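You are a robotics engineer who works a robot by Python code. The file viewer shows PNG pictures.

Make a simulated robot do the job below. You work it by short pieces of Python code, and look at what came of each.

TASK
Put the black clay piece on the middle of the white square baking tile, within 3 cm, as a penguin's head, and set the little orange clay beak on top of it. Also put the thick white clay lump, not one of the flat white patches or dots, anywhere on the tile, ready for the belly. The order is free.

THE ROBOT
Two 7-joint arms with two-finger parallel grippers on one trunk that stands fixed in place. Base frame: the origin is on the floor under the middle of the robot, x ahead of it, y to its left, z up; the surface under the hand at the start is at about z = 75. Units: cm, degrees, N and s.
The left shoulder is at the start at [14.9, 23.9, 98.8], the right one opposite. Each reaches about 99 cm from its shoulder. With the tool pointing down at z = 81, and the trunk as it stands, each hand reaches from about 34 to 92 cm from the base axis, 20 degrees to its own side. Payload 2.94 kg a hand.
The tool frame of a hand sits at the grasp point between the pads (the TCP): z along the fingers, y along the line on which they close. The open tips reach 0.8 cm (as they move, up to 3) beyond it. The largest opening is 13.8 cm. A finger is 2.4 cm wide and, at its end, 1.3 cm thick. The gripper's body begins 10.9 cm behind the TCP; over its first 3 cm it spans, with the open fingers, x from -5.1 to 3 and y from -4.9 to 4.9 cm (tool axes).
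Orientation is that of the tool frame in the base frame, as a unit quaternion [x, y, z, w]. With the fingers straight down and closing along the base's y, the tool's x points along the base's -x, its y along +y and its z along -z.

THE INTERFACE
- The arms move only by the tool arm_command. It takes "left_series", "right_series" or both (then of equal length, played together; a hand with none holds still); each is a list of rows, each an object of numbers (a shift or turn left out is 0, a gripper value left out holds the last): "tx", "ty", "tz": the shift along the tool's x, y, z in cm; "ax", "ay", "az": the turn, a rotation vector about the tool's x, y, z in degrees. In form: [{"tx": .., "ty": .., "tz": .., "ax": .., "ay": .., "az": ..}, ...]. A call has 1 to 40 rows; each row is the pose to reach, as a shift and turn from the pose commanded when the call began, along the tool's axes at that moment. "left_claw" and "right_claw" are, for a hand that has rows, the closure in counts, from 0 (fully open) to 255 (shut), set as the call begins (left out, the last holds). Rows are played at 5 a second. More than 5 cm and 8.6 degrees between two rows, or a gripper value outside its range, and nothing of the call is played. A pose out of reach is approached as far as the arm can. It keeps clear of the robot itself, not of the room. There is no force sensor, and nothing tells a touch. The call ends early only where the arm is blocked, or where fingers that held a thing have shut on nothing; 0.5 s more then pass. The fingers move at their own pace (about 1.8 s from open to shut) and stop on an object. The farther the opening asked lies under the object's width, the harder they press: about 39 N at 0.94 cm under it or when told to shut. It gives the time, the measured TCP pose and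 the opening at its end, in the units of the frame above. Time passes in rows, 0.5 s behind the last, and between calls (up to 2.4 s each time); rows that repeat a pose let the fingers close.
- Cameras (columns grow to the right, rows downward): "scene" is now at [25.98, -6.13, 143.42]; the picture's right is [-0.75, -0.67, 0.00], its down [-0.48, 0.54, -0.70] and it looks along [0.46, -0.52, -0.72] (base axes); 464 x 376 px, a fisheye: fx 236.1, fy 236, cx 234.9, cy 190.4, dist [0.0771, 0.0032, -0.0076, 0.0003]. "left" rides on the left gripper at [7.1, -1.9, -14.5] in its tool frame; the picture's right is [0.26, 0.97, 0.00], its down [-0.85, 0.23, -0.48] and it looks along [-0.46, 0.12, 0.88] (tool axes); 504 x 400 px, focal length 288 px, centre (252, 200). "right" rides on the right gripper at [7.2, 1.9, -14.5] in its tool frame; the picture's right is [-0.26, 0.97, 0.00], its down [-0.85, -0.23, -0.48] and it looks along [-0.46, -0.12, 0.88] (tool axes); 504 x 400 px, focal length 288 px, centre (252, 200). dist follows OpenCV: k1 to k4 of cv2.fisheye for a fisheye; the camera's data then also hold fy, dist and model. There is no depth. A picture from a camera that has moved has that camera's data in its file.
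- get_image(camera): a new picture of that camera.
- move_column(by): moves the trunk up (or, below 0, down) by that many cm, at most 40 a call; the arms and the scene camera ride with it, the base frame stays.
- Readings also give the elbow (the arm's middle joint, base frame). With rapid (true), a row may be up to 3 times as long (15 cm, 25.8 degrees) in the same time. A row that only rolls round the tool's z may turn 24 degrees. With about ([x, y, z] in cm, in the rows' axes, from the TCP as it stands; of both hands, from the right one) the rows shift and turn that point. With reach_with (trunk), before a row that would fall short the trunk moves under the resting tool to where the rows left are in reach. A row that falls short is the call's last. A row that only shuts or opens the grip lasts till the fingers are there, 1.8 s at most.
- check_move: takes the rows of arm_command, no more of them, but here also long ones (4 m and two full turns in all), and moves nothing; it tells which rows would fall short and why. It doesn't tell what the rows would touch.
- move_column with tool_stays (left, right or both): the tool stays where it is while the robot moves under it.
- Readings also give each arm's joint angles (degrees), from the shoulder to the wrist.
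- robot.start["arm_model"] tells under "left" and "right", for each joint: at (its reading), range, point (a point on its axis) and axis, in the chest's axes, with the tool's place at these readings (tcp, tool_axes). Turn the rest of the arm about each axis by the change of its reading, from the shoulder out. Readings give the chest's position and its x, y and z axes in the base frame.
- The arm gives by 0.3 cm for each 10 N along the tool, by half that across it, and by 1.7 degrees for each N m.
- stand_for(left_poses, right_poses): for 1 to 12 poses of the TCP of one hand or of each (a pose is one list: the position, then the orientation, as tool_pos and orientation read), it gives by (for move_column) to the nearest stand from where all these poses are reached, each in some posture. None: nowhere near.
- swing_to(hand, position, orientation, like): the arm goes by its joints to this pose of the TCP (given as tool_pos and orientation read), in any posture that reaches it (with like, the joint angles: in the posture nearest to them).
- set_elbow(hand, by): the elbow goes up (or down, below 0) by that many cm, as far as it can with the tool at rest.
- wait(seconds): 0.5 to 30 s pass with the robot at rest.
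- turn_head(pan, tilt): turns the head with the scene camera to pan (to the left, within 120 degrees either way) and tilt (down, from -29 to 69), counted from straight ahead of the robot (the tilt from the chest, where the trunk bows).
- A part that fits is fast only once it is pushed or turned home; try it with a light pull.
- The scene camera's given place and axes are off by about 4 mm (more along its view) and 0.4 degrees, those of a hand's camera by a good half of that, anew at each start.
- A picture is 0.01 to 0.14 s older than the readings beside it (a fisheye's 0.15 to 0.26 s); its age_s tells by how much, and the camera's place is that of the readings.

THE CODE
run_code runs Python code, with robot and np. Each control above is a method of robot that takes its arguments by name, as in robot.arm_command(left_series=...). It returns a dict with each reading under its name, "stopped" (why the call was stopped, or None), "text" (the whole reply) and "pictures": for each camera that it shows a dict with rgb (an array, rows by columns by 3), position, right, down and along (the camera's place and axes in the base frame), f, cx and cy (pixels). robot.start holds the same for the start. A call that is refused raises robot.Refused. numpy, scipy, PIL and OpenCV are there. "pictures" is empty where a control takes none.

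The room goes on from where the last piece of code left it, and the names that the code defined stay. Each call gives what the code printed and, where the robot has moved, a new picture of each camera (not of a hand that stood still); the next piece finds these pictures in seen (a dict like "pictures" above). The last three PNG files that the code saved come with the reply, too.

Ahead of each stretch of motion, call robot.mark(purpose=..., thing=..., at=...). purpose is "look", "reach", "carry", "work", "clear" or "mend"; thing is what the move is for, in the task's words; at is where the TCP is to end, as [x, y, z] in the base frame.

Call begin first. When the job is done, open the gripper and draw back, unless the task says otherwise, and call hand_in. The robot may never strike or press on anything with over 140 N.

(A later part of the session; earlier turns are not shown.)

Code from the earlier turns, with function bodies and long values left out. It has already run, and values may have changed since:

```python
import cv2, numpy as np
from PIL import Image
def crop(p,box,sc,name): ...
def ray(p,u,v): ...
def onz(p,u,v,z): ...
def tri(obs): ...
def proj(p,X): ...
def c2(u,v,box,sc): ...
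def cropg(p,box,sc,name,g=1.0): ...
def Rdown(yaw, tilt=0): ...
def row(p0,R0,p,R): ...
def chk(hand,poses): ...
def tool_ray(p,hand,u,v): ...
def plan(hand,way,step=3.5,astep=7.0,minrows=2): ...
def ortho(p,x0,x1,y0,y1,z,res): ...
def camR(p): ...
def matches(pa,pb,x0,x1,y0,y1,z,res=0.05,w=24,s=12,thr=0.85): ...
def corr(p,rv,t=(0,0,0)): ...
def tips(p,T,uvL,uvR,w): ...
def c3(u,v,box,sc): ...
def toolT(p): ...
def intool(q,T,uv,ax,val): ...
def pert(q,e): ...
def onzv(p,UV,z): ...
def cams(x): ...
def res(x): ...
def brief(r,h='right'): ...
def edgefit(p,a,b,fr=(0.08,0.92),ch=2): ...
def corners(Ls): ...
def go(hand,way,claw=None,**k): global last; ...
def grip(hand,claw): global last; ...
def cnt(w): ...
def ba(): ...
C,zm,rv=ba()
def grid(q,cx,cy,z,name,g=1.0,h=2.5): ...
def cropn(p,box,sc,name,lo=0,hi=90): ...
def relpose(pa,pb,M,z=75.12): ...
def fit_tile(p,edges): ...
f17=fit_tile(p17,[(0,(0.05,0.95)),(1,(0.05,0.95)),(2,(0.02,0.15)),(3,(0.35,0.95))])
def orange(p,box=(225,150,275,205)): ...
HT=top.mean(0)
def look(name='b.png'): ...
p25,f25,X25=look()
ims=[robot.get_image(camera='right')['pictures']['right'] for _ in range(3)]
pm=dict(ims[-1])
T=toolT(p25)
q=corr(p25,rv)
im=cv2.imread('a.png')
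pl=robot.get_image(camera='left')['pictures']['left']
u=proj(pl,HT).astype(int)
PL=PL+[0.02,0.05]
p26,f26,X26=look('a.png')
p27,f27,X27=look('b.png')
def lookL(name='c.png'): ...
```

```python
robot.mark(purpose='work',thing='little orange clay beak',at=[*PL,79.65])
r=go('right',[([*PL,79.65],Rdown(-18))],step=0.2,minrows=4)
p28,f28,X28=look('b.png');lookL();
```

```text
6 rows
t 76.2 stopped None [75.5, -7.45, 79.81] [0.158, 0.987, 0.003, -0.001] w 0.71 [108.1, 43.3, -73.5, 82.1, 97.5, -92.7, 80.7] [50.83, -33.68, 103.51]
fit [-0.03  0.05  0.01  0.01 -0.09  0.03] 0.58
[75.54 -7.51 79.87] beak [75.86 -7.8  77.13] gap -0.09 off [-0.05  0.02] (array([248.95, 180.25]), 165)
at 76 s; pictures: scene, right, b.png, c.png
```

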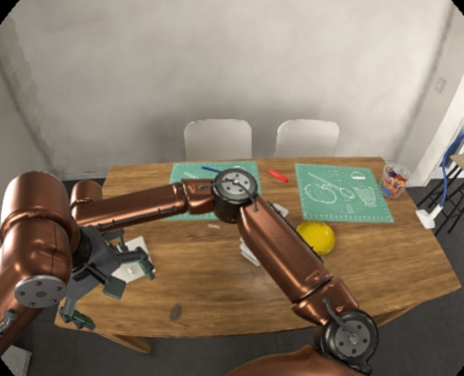

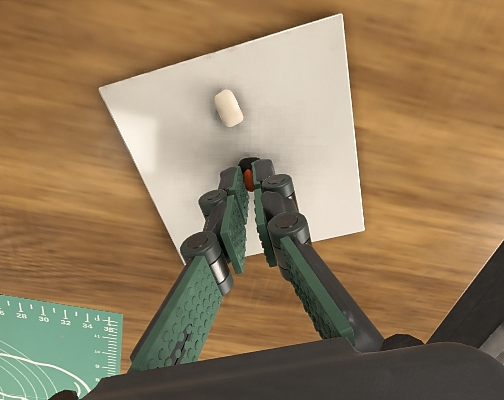

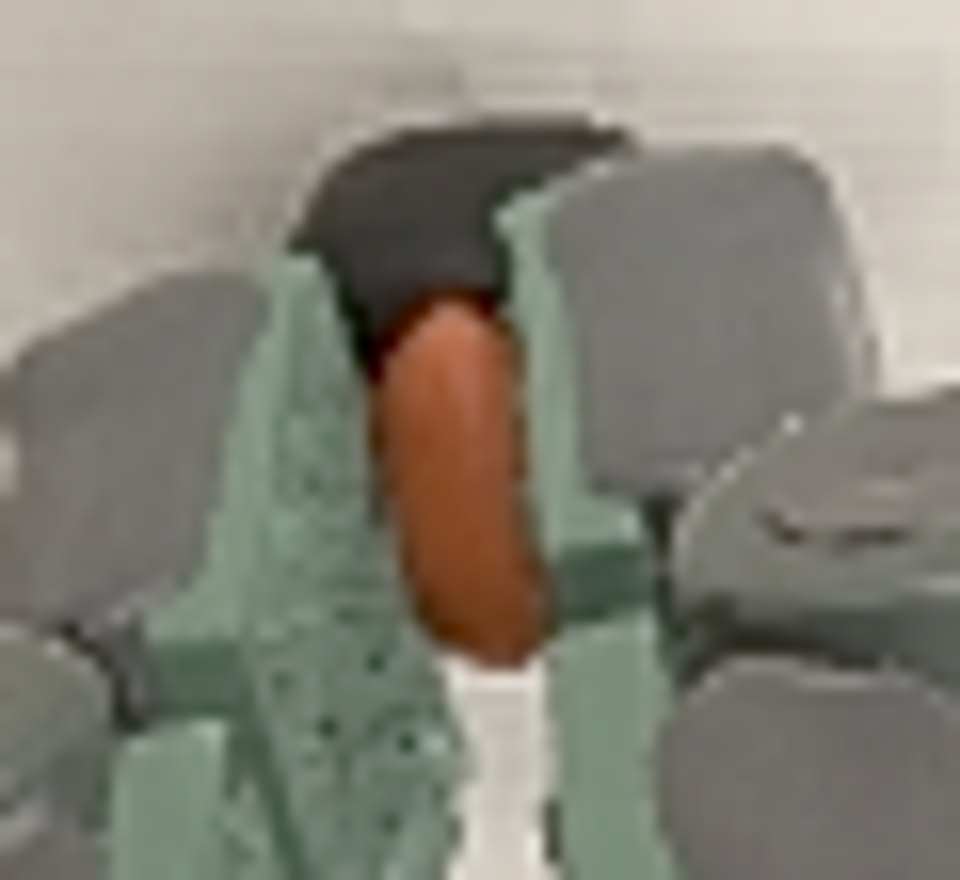

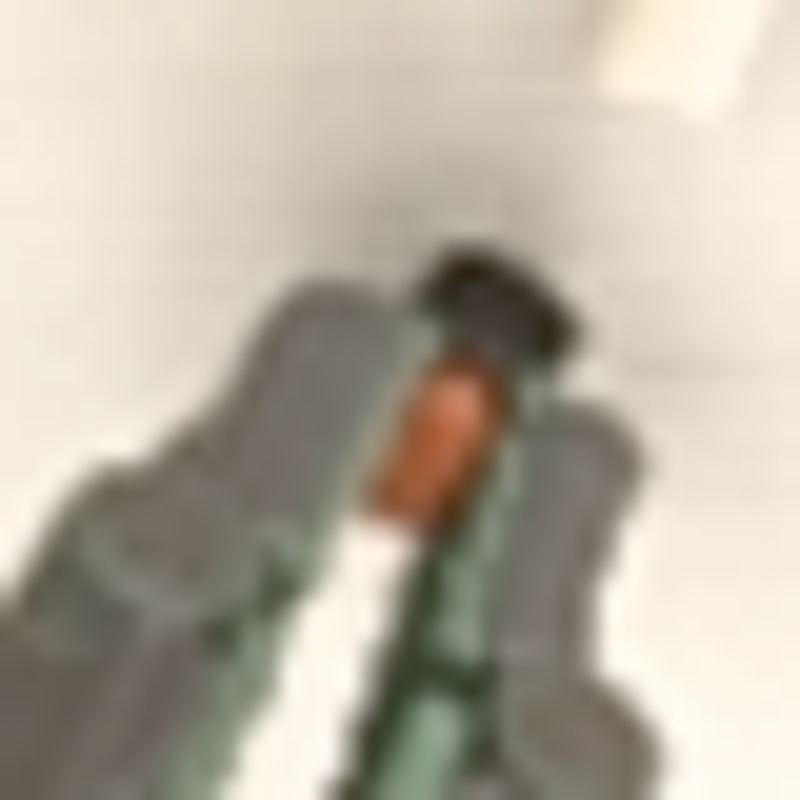

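```python
robot.mark(purpose='clear',thing='little orange clay beak',at=[*PL,83])
r=go('right',[([*PL,79.8],Rdown(-18))],step=0.2,minrows=1)
r=grip('right',cnt(1.4))
p29,f29,X29=look('b.png');lookL();
```

```text
2 rows
t 76.6 stopped None [75.5, -7.41, 79.82] [0.158, 0.987, 0.003, -0.001] w 0.71 [108.1, 43.2, -73.5, 82.1, 97.5, -92.7, 80.7] [50.83, -33.68, 103.51]
t 77.2 stopped None [75.58, -7.24, 79.66] [0.158, 0.987, 0.003, -0.001] w 1.44 [108.1, 43.2, -73.6, 82.0, 97.5, -92.7, 80.7] [51.0, -33.61, 103.41]
fit [-0.02  0.04  0.01  0.02 -0.05  0.03] 0.44
[75.56 -7.46 79.82] beak [75.88 -7.76 77.06] gap -0.16 off [-0.07 -0.02] (array([247.42, 182.87]), 299)
at 77 s; pictures: scene, right, b.png, c.png
```

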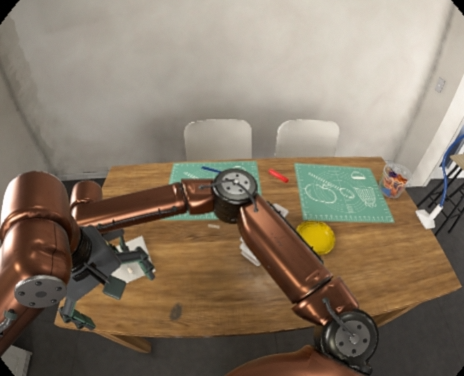

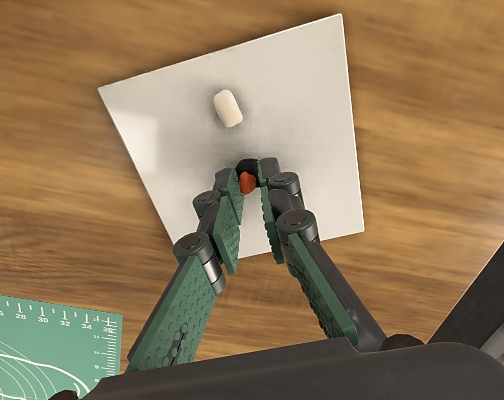

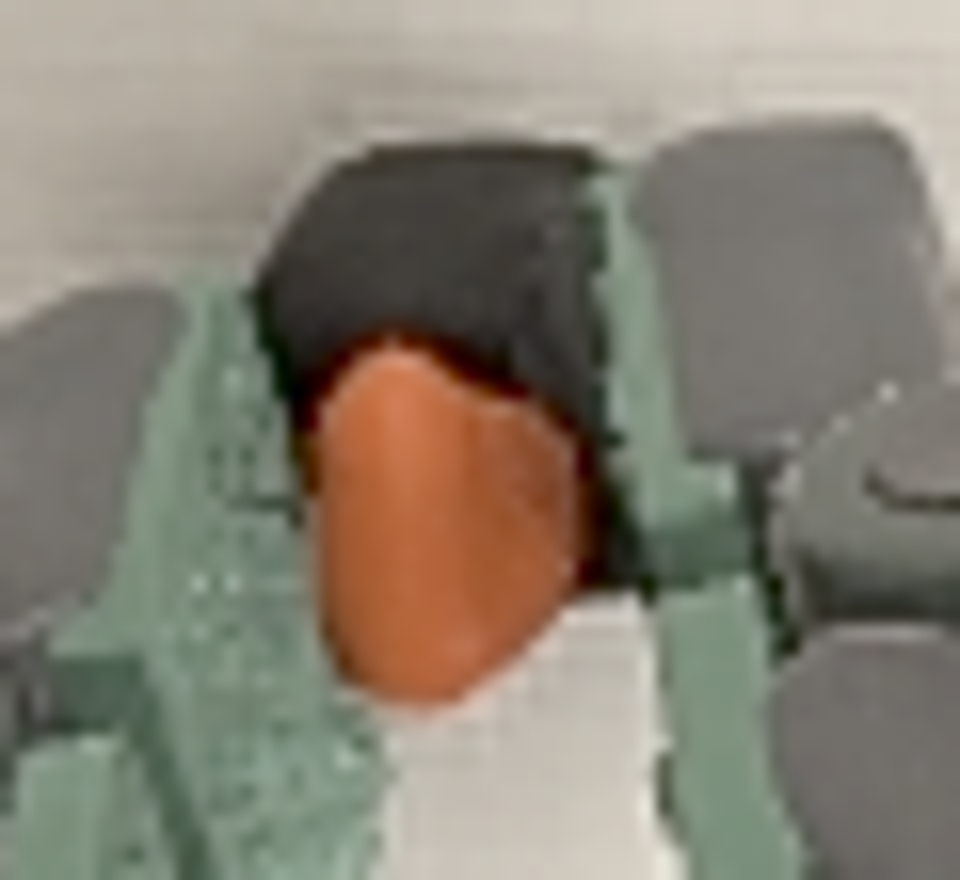

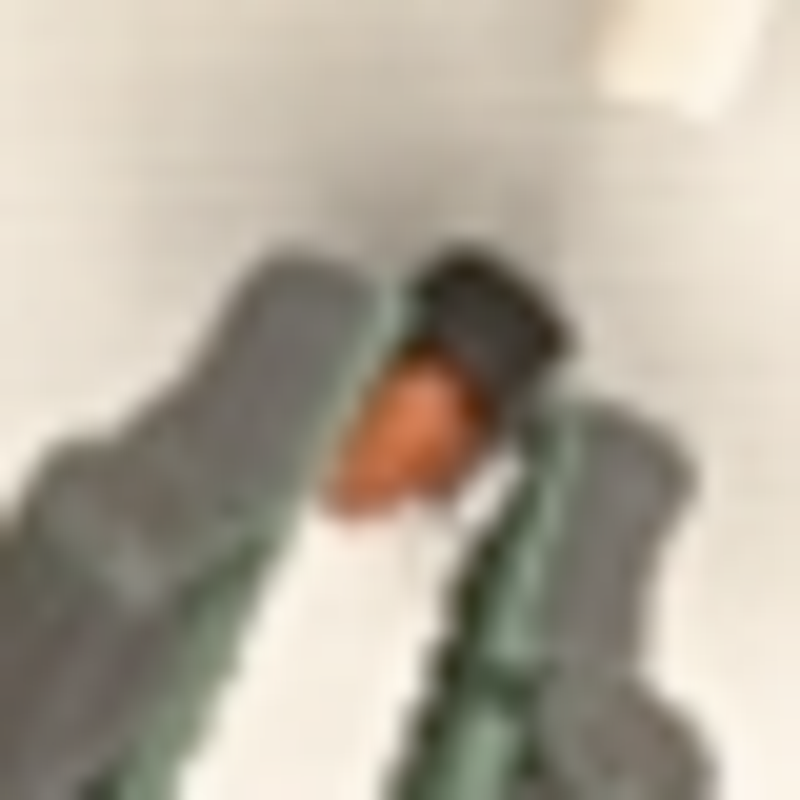

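```python
r=grip('right',cnt(1.85))
p30,f30,X30=look('b.png');lookL();
```

```text
t 77.8 stopped None [75.44, -7.38, 79.76] [0.158, 0.987, 0.003, -0.001] w 1.84 [108.1, 43.1, -73.5, 82.0, 97.6, -92.8, 80.7] [51.0, -33.61, 103.41]
fit [ 0.01  0.08  0.1   0.02 -0.06  0.01] 0.99
[75.49 -7.42 79.78] beak [75.85 -7.68 77.12] gap -0.1 off [-0.04 -0.09] (array([244.81, 183.71]), 310)
at 78 s; pictures: scene, right, b.png, c.png
```

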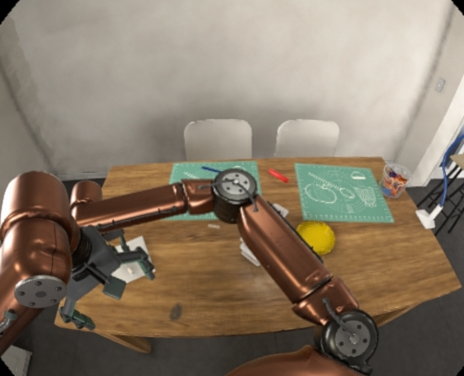

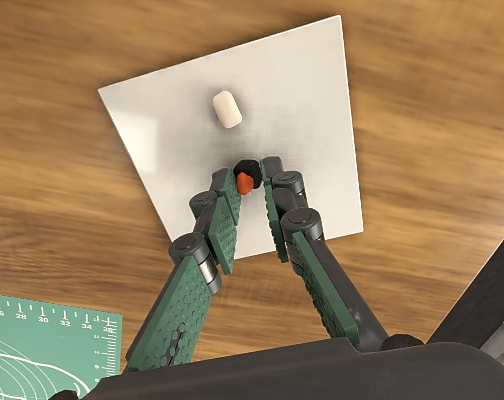

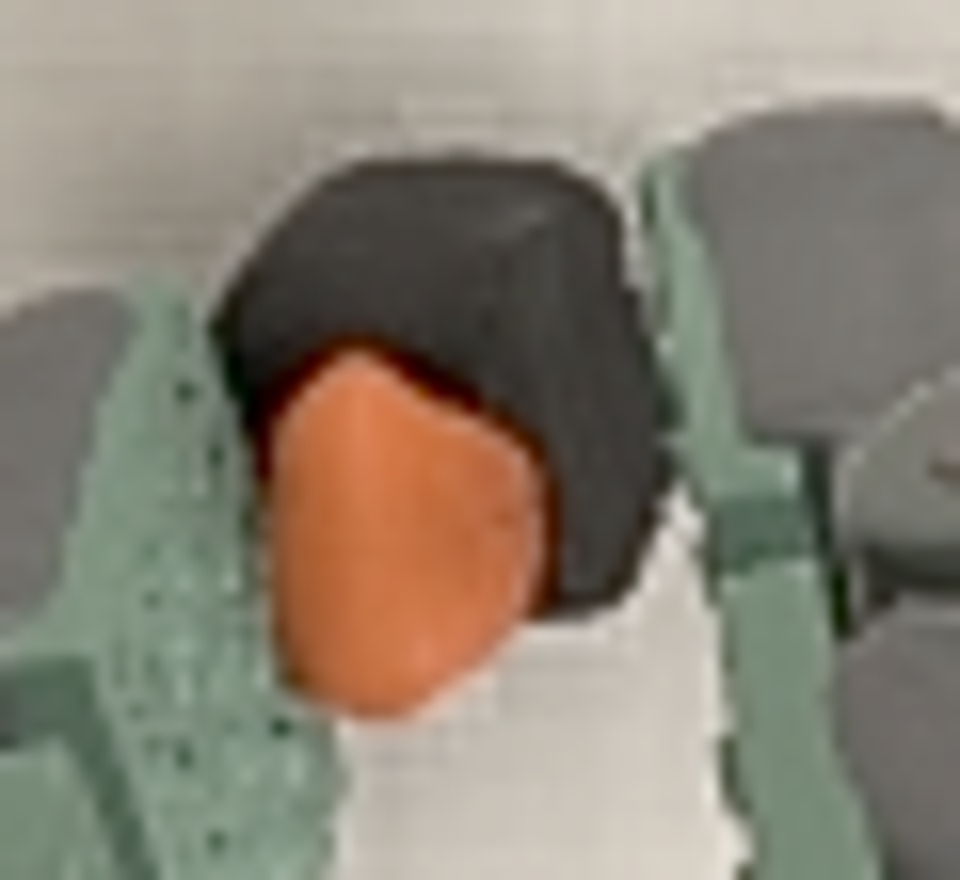

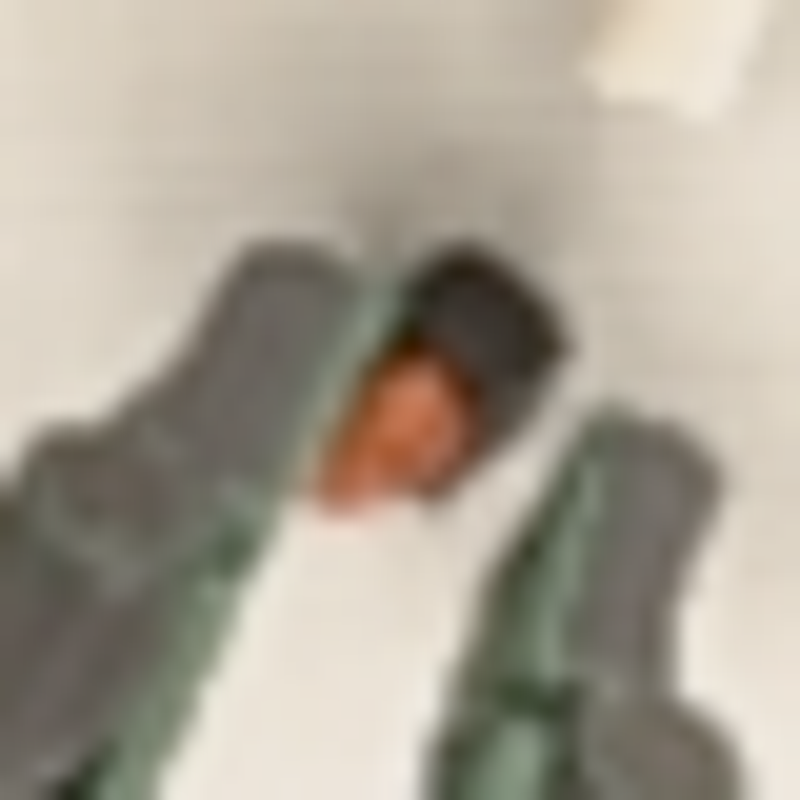

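```python
def reg(f,z=76.8,h=1.6,n=400,g=0.55):
    # view registered on the plane z, axes of the hand at yaw -18 (right = tool y, down = away from camera)
    ex=np.array([np.cos(np.radians(-18)),np.sin(np.radians(-18)),0]);ey=np.array([-ex[1],ex[0],0])
    s=np.linspace(-h,h,n);I,J=np.meshgrid(s,s,indexing='ij')
    R=np.array([HT[0],HT[1],z])+I[...,None]*ex+J[...,None]*ey-f['position']
    zc=R@f['along'];u=f['cx']+f['f']*(R@f['right'])/zc;v=f['cy']+f['f']*(R@f['down'])/zc
    O=cv2.remap(np.asarray(f['rgb']).astype(np.uint8),(u-0.5).astype(np.float32),(v-0.5).astype(np.float32),cv2.INTER_CUBIC)
    O=((O/255.)**g*255).astype(np.uint8)
    for k in np.arange(-1.5,1.6,0.5):
        i=int((k+h)/2/h*(n-1));O[i,::4]=(0,0,255);O[::4,i]=(0,0,255)
    return O
L=[reg(f) for f in (f17,f26,f27,f28,f29,f30)]
Image.fromarray(np.vstack([np.hstack(L[:3]),np.hstack(L[3:])])).save('a.png')
ims=[robot.get_image(camera='right')['pictures']['right'] for _ in range(4)];print([orange(p) for p in ims])
pm=dict(ims[-1]);pm['rgb']=np.mean([np.asarray(p['rgb']).astype(float) for p in ims],0)
cropn(pm,(226,154,270,200),20,'b.png',0,70)
```

```text
[(array([244.76, 183.72]), 307), (array([244.77, 183.65]), 312), (array([244.81, 183.71]), 310), (array([244.81, 183.71]), 310)]
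at 78 s; pictures: a.png, b.png
```

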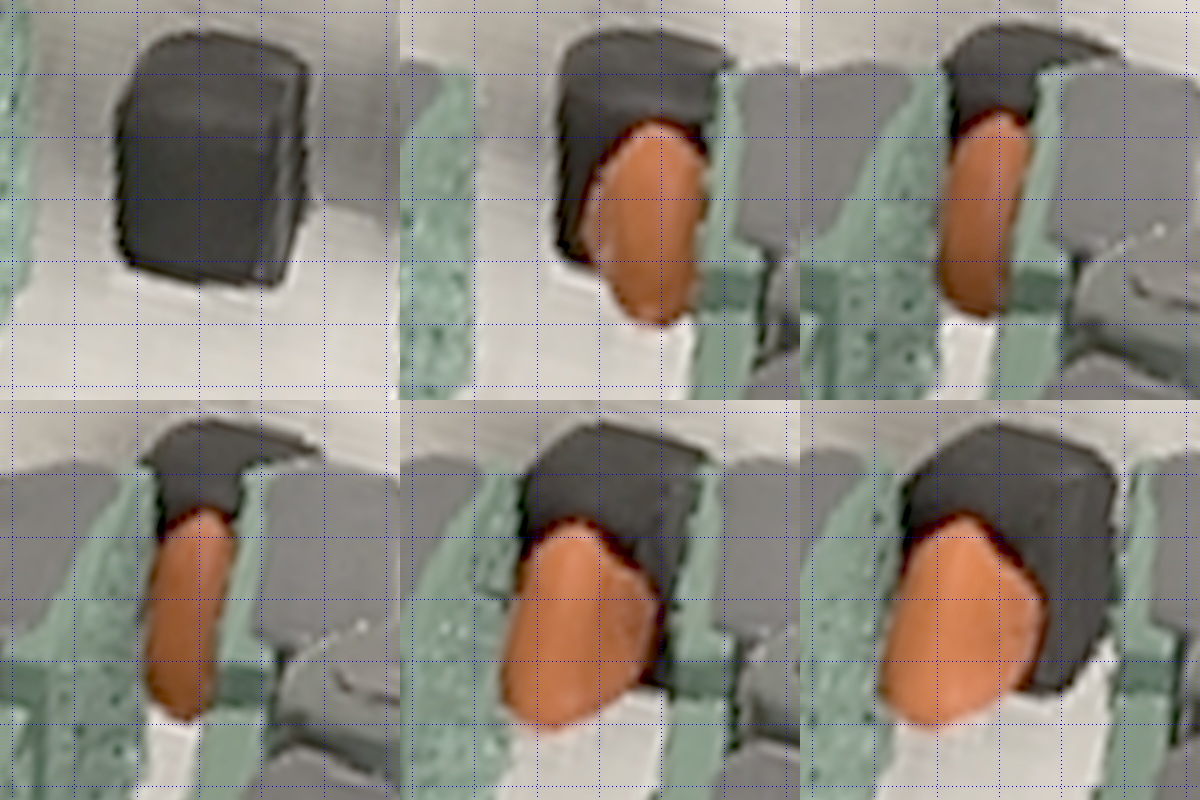

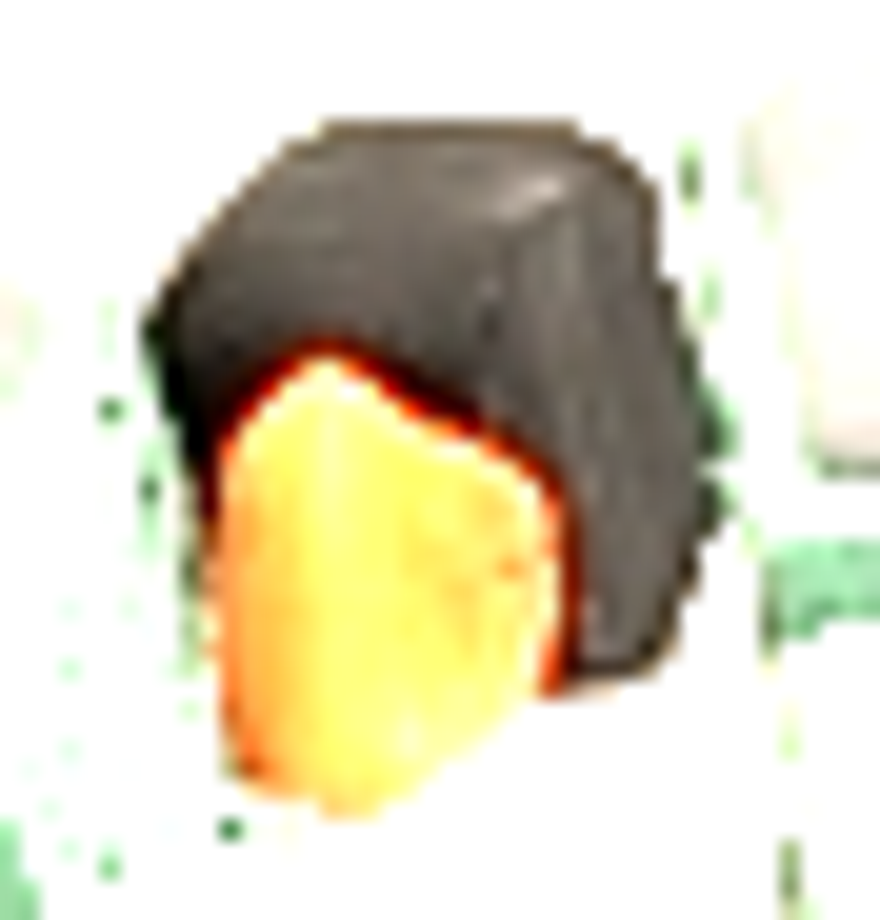

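```python
robot.mark(purpose='mend',thing='little orange clay beak',at=[*PL,80.1])
r=go('right',[([*PL,80.1],Rdown(-18))],step=0.3,minrows=2)
p31,f31,X31=look('b.png')
r=grip('right',242)
p32,f32,X32=look('b.png');lookL()
Image.fromarray(np.hstack([reg(f) for f in (f30,f31,f32)])).save('a.png')
```

```text
2 rows
t 78.7 stopped None [75.57, -7.44, 80.09] [0.158, 0.987, 0.003, -0.001] w 1.84 [108.3, 43.2, -73.4, 81.9, 97.7, -93.0, 80.7] [50.99, -33.47, 103.68]
fit [ 0.03 -0.05  0.08 -0.04 -0.07  0.04] 0.81
[75.47 -7.35 80.09] beak [75.84 -7.76 77.42] gap 0.2 off [-0.03 -0.02] (array([244.92, 181.75]), 303)
t 79.9 stopped None [75.49, -7.45, 80.11] [0.158, 0.987, 0.003, -0.001] w 0.68 [108.3, 43.2, -73.4, 82.0, 97.7, -93.1, 80.7] [50.99, -33.47, 103.68]
fit [ 0.03 -0.03  0.07 -0.07 -0.07  0.02] 0.71
[75.41 -7.32 80.12] beak [75.79 -7.72 77.44] gap 0.22 off [ 0.02 -0.06] (array([248.76, 178.58]), 127)
at 80 s; pictures: scene, right, b.png, c.png, a.png
```

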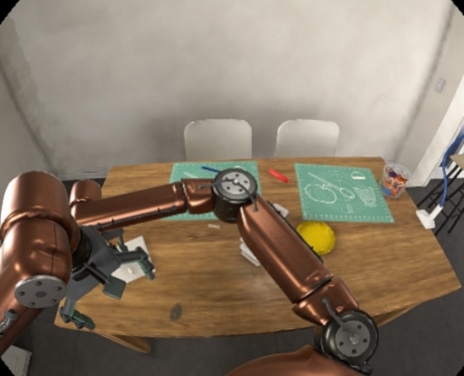

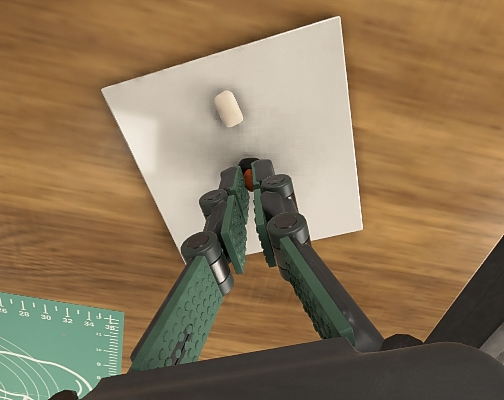

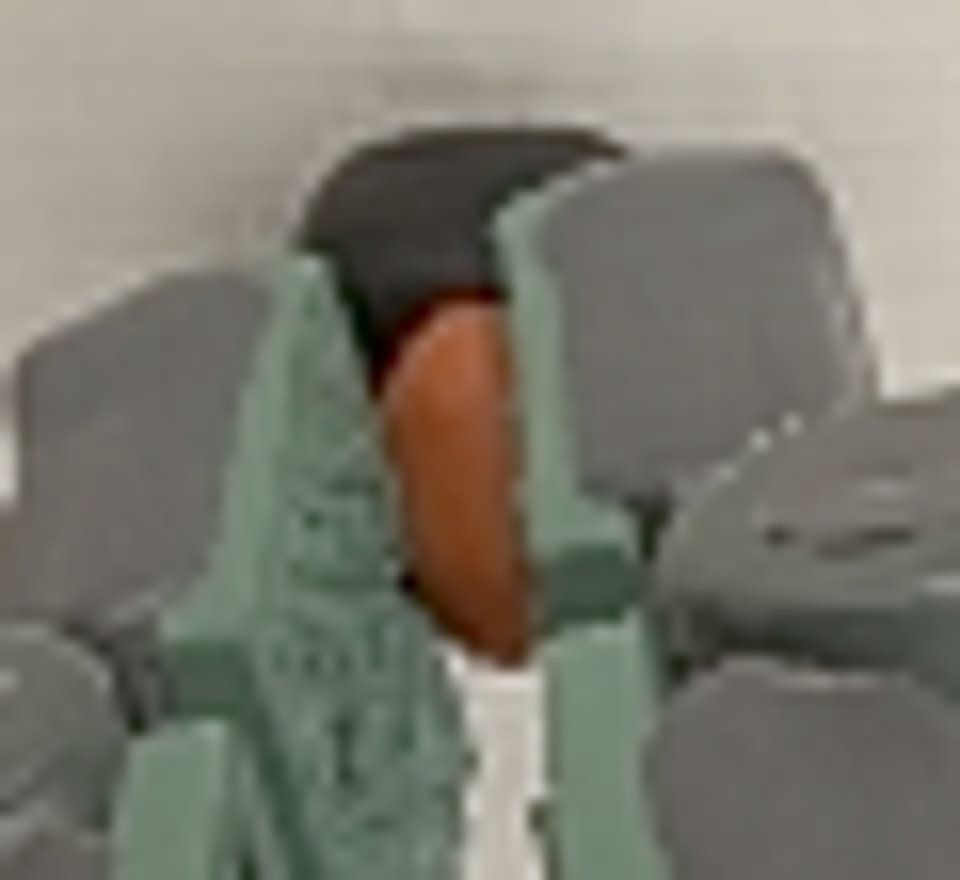

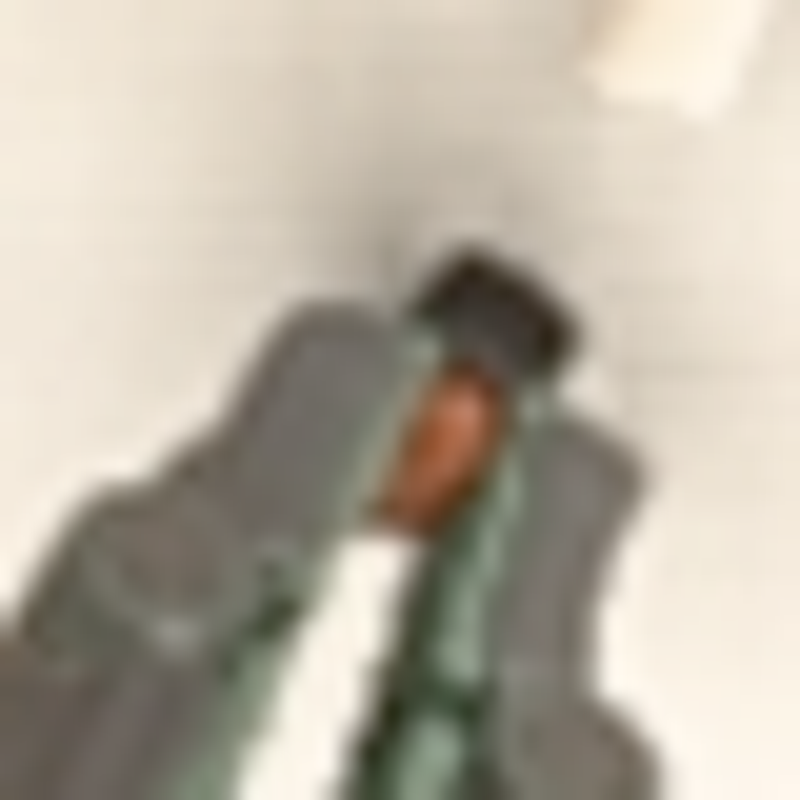

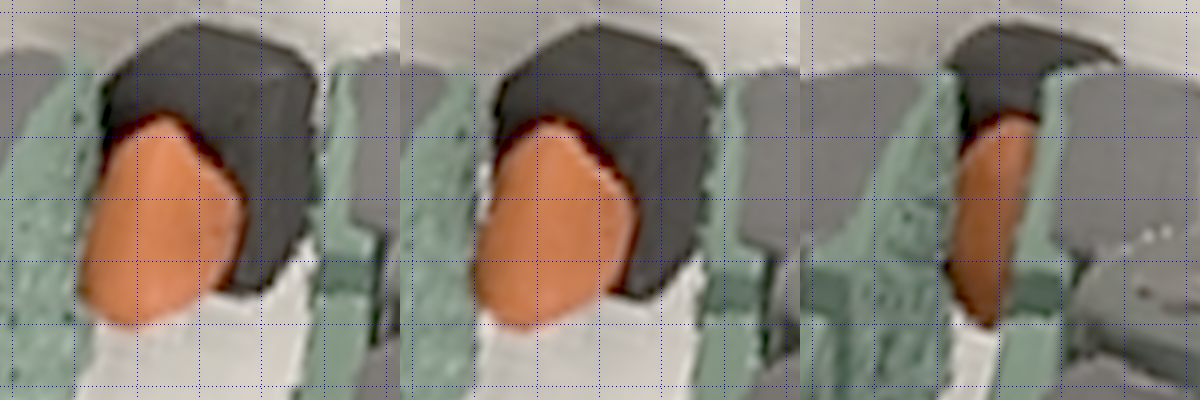

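```python
PL=PL+[-0.05,0.02]
robot.mark(purpose='work',thing='black clay piece',at=[*PL,79.35])
r=go('right',[([*PL,79.35],Rdown(-18))],step=0.2,minrows=4)
p33,f33,X33=look('b.png');lookL()
Image.fromarray(np.hstack([reg(f) for f in (f17,f32,f33)])).save('a.png')
```

```text
7 rows
t 81.6 stopped None [75.57, -7.44, 79.53] [0.158, 0.987, 0.003, -0.001] w 0.68 [108.1, 43.2, -74.4, 82.2, 97.7, -91.9, 80.7] [50.76, -33.51, 103.65]
fit [-0.03  0.01  0.13 -0.05 -0.11 -0.02] 1.29
[75.45 -7.33 79.48] beak [75.78 -7.68 76.87] gap -0.35 off [ 0.03 -0.09] (array([248.9 , 180.17]), 149)
at 82 s; pictures: scene, right, b.png, c.png, a.png
```

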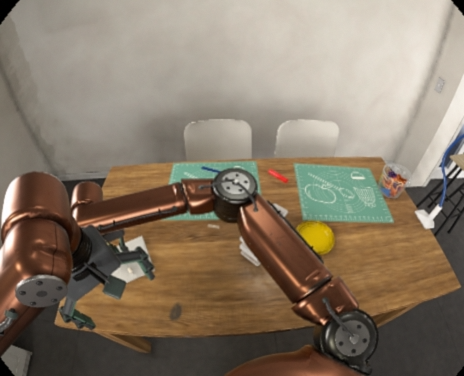

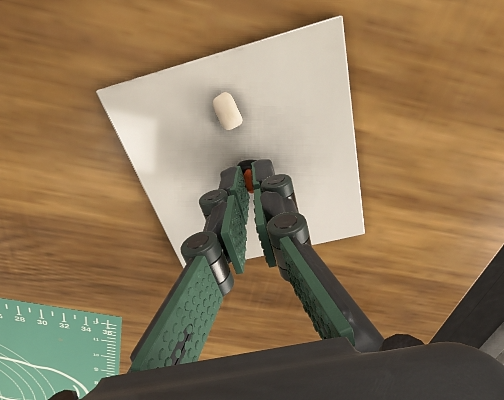

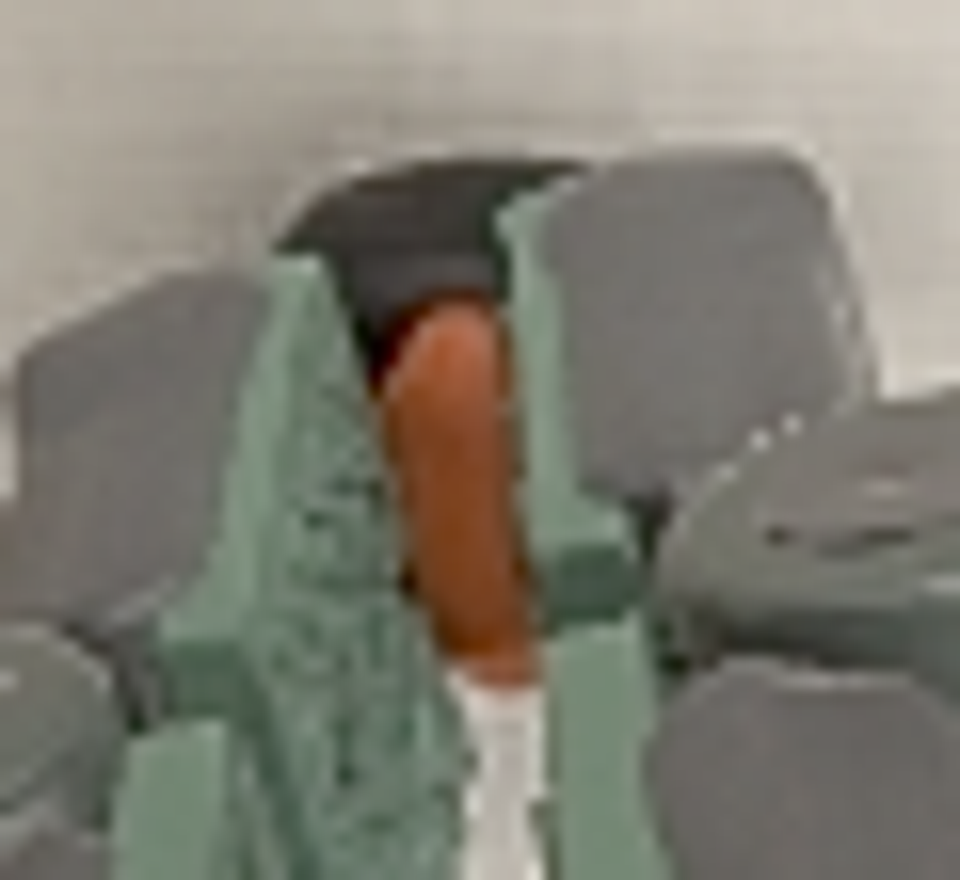

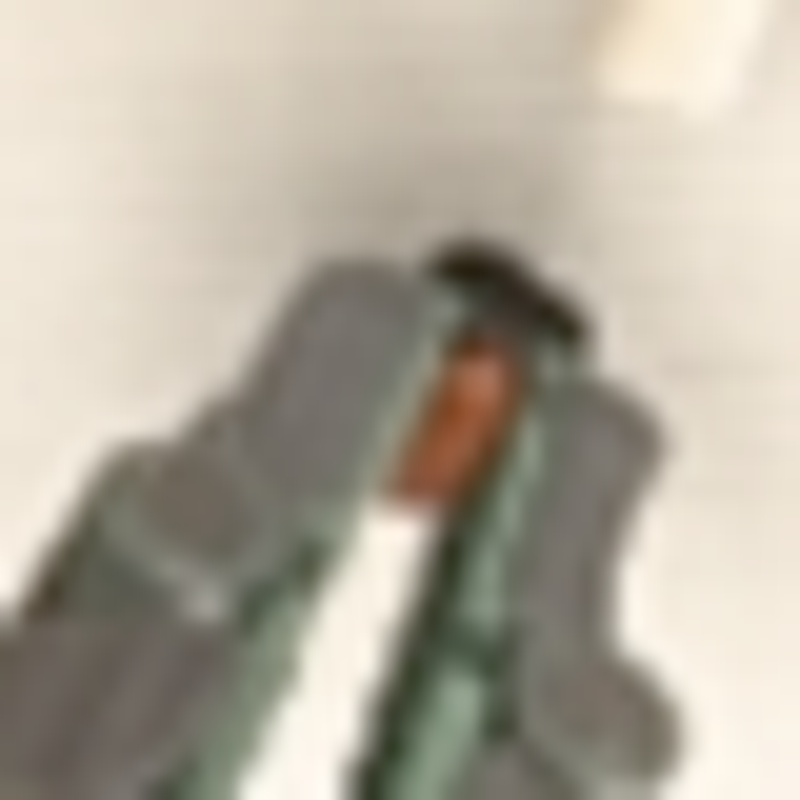

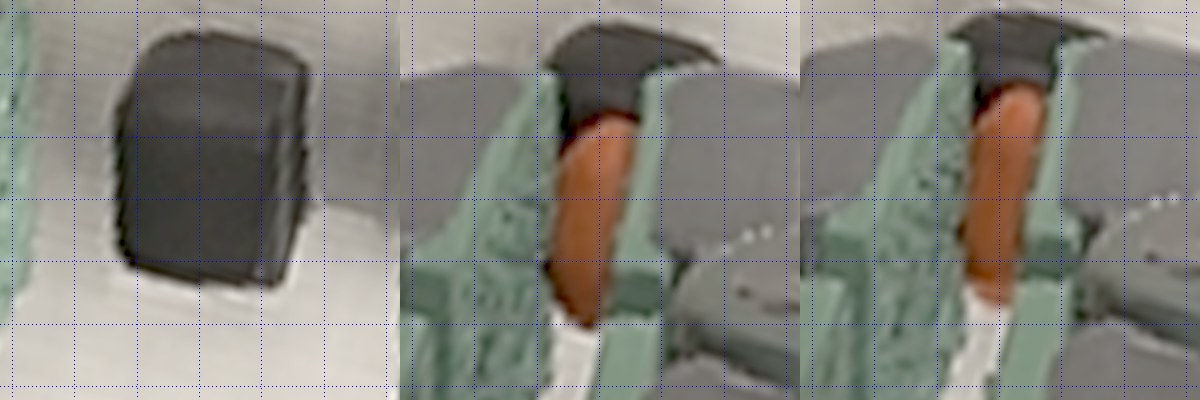

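```python
robot.mark(purpose='clear',thing='little orange clay beak',at=[*PL,83])
r=go('right',[([*PL,79.62],Rdown(-18))],step=0.2,minrows=2)
r=grip('right',cnt(1.7))
p34,f34,X34=look('b.png');lookL()
Image.fromarray(np.hstack([reg(f,76.55) for f in (f32,f33,f34)])).save('a.png')
```

```text
3 rows
t 82.5 stopped None [75.5, -7.52, 79.67] [0.158, 0.987, 0.003, -0.001] w 0.68 [108.2, 43.2, -74.3, 82.0, 97.9, -92.1, 80.6] [50.96, -33.81, 103.38]
t 83.1 stopped None [75.54, -7.53, 79.64] [0.158, 0.988, -0.001, 0.001] w 1.69 [108.3, 43.1, -74.5, 82.2, 97.5, -92.1, 80.8] [50.6, -33.76, 103.59]
fit [-0.01  0.16  0.02  0.08 -0.02  0.05] 1.64
[75.52 -7.62 79.67] beak [75.85 -7.79 76.93] gap -0.29 off [-0.04  0.02] (array([254.79, 179.45]), 277)
at 83 s; pictures: scene, right, b.png, c.png, a.png
```

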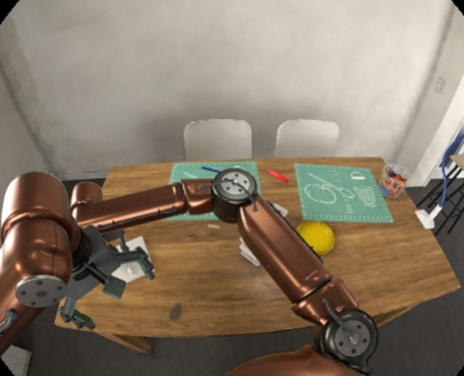

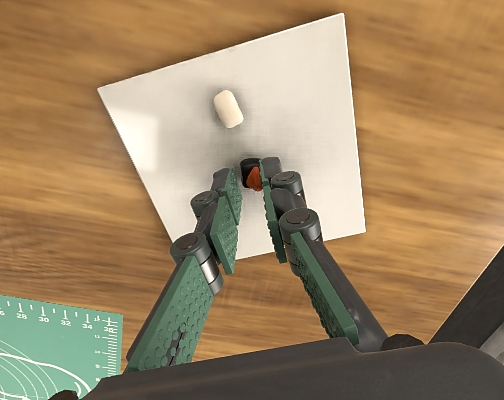

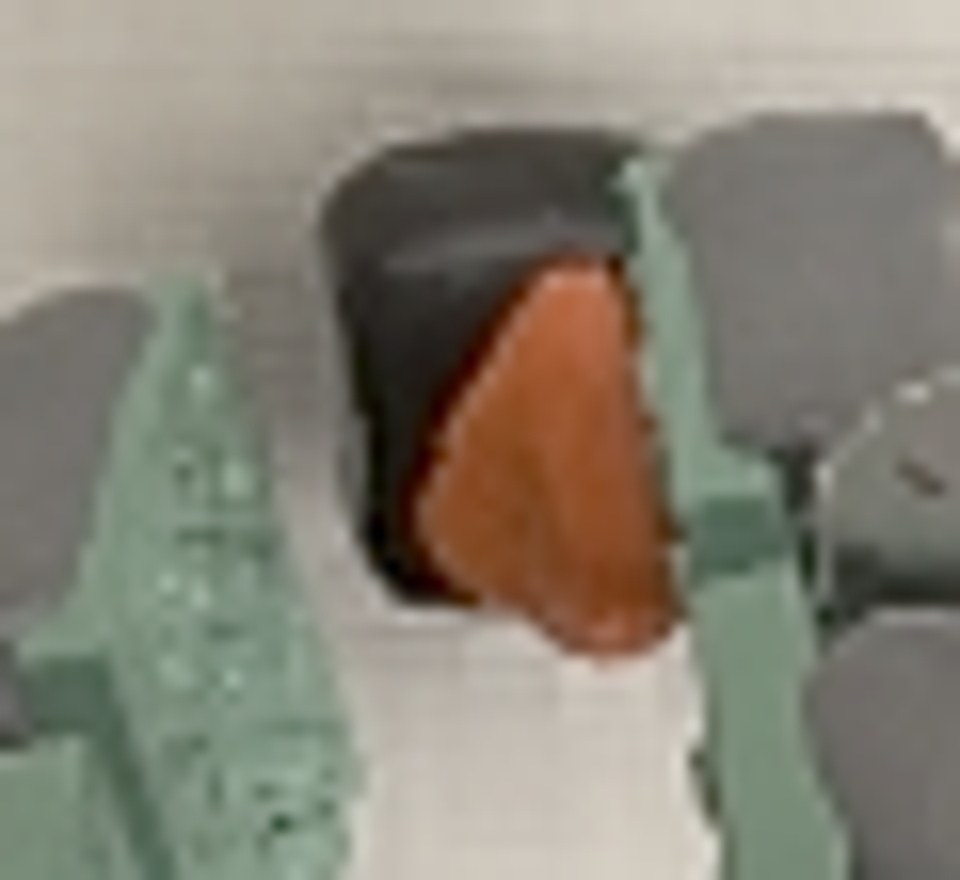

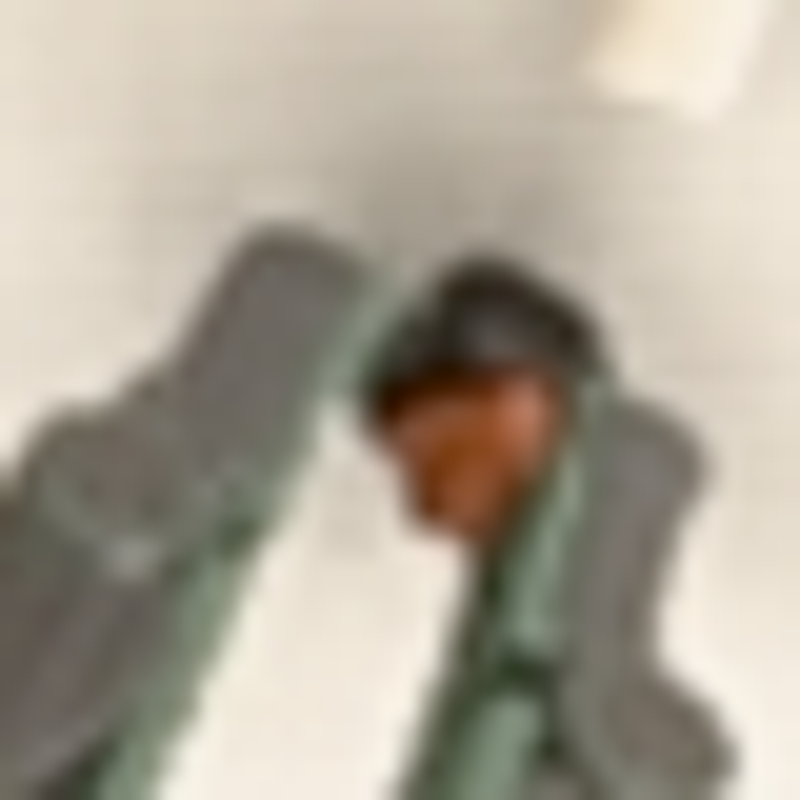

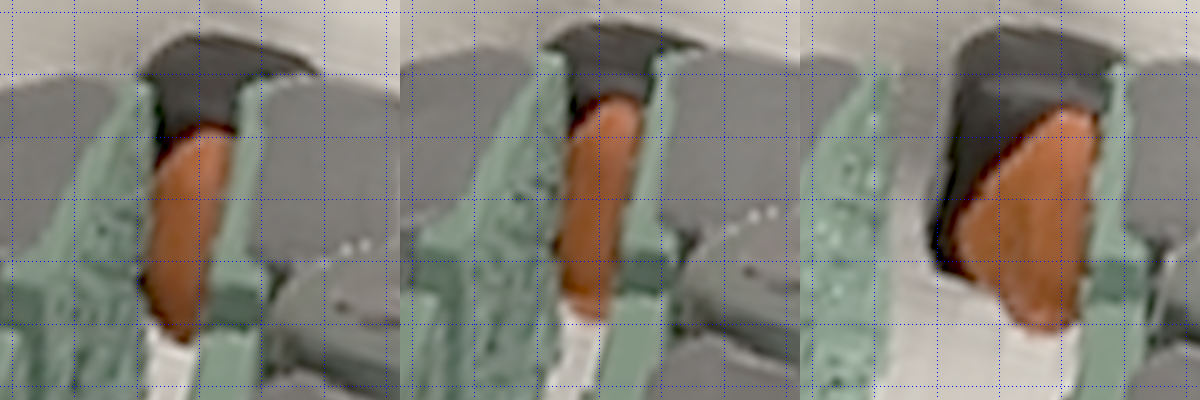

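```python
r=go('right',[([*PL,79.97],Rdown(-18))],step=0.2,minrows=2)
p35,f35,X35=look('b.png');lookL()
Image.fromarray(np.hstack([reg(f,76.55) for f in (f33,f34,f35)])).save('a.png')
```

```text
3 rows
t 83.9 stopped None [75.3, -7.38, 79.88] [0.158, 0.988, -0.001, 0.001] w 1.69 [108.4, 43.2, -74.3, 82.4, 97.7, -92.4, 81.0] [50.69, -33.52, 103.87]
fit [ 0.1   0.03 -0.01  0.01 -0.02 -0.03] 0.99
[75.29 -7.37 79.98] beak [75.73 -7.71 77.22] gap -0.0 off [ 0.08 -0.07] (array([254.66, 179.52]), 248)
at 84 s; pictures: scene, right, b.png, c.png, a.png
```

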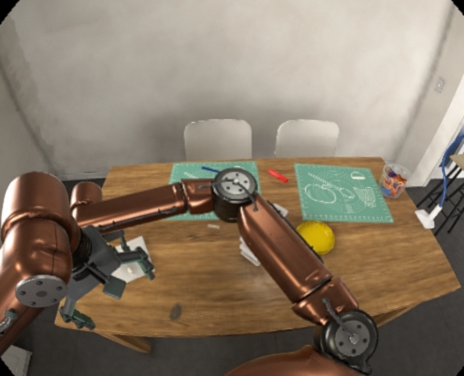

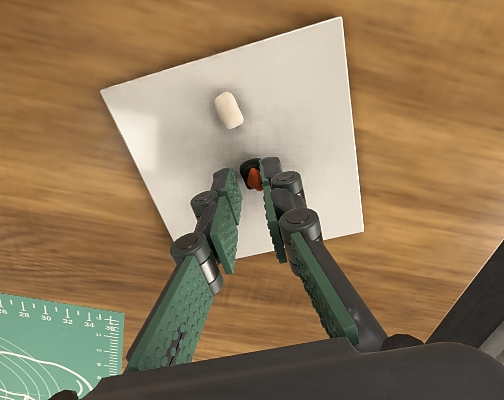

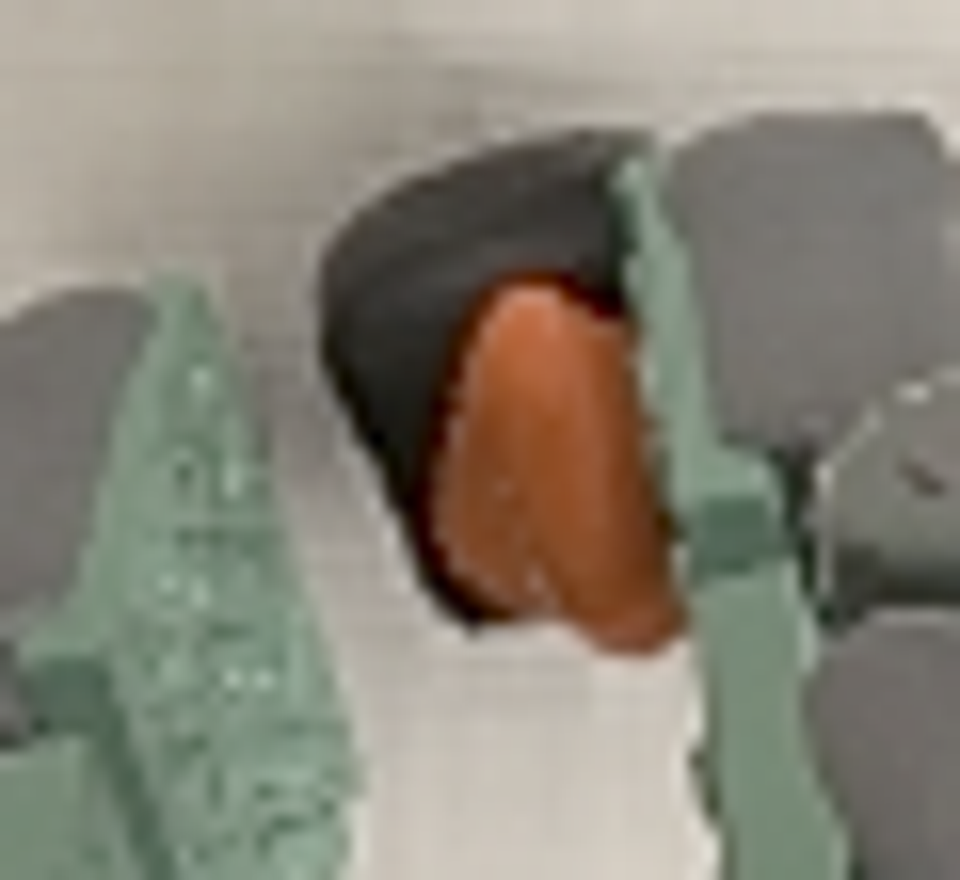

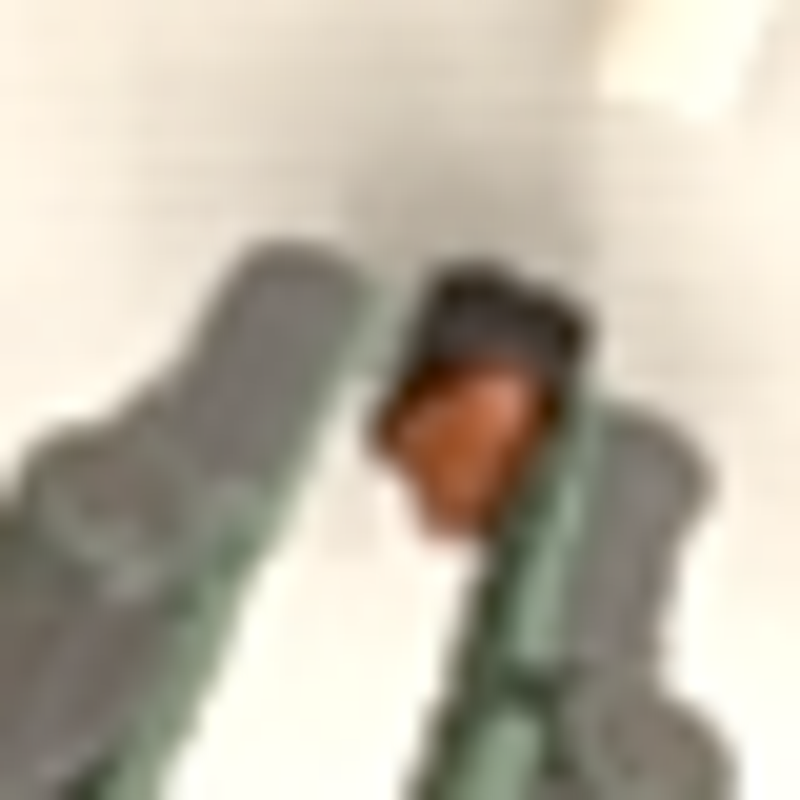

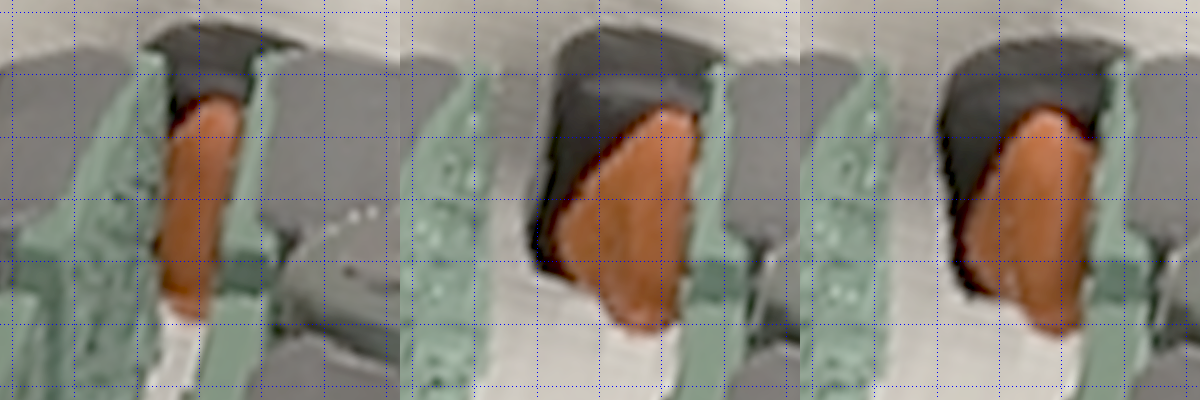

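```python
r=grip('right',cnt(2.15))
p36,f36,X36=look('b.png');lookL()
Image.fromarray(np.hstack([reg(f,76.55) for f in (f34,f35,f36)])).save('a.png')
```

```text
t 84.5 stopped None [75.49, -7.4, 79.88] [0.158, 0.988, -0.001, 0.001] w 2.19 [108.5, 43.2, -74.3, 82.2, 97.7, -92.5, 80.8] [50.69, -33.52, 103.87]
fit [ 0.05 -0.01  0.14 -0.04 -0.02 -0.  ] 1.4
[75.4  -7.36 79.91] beak [75.79 -7.75 77.29] gap 0.07 off [ 0.02 -0.03] (array([254.13, 179.29]), 332)
at 85 s; pictures: scene, right, b.png, c.png, a.png
```

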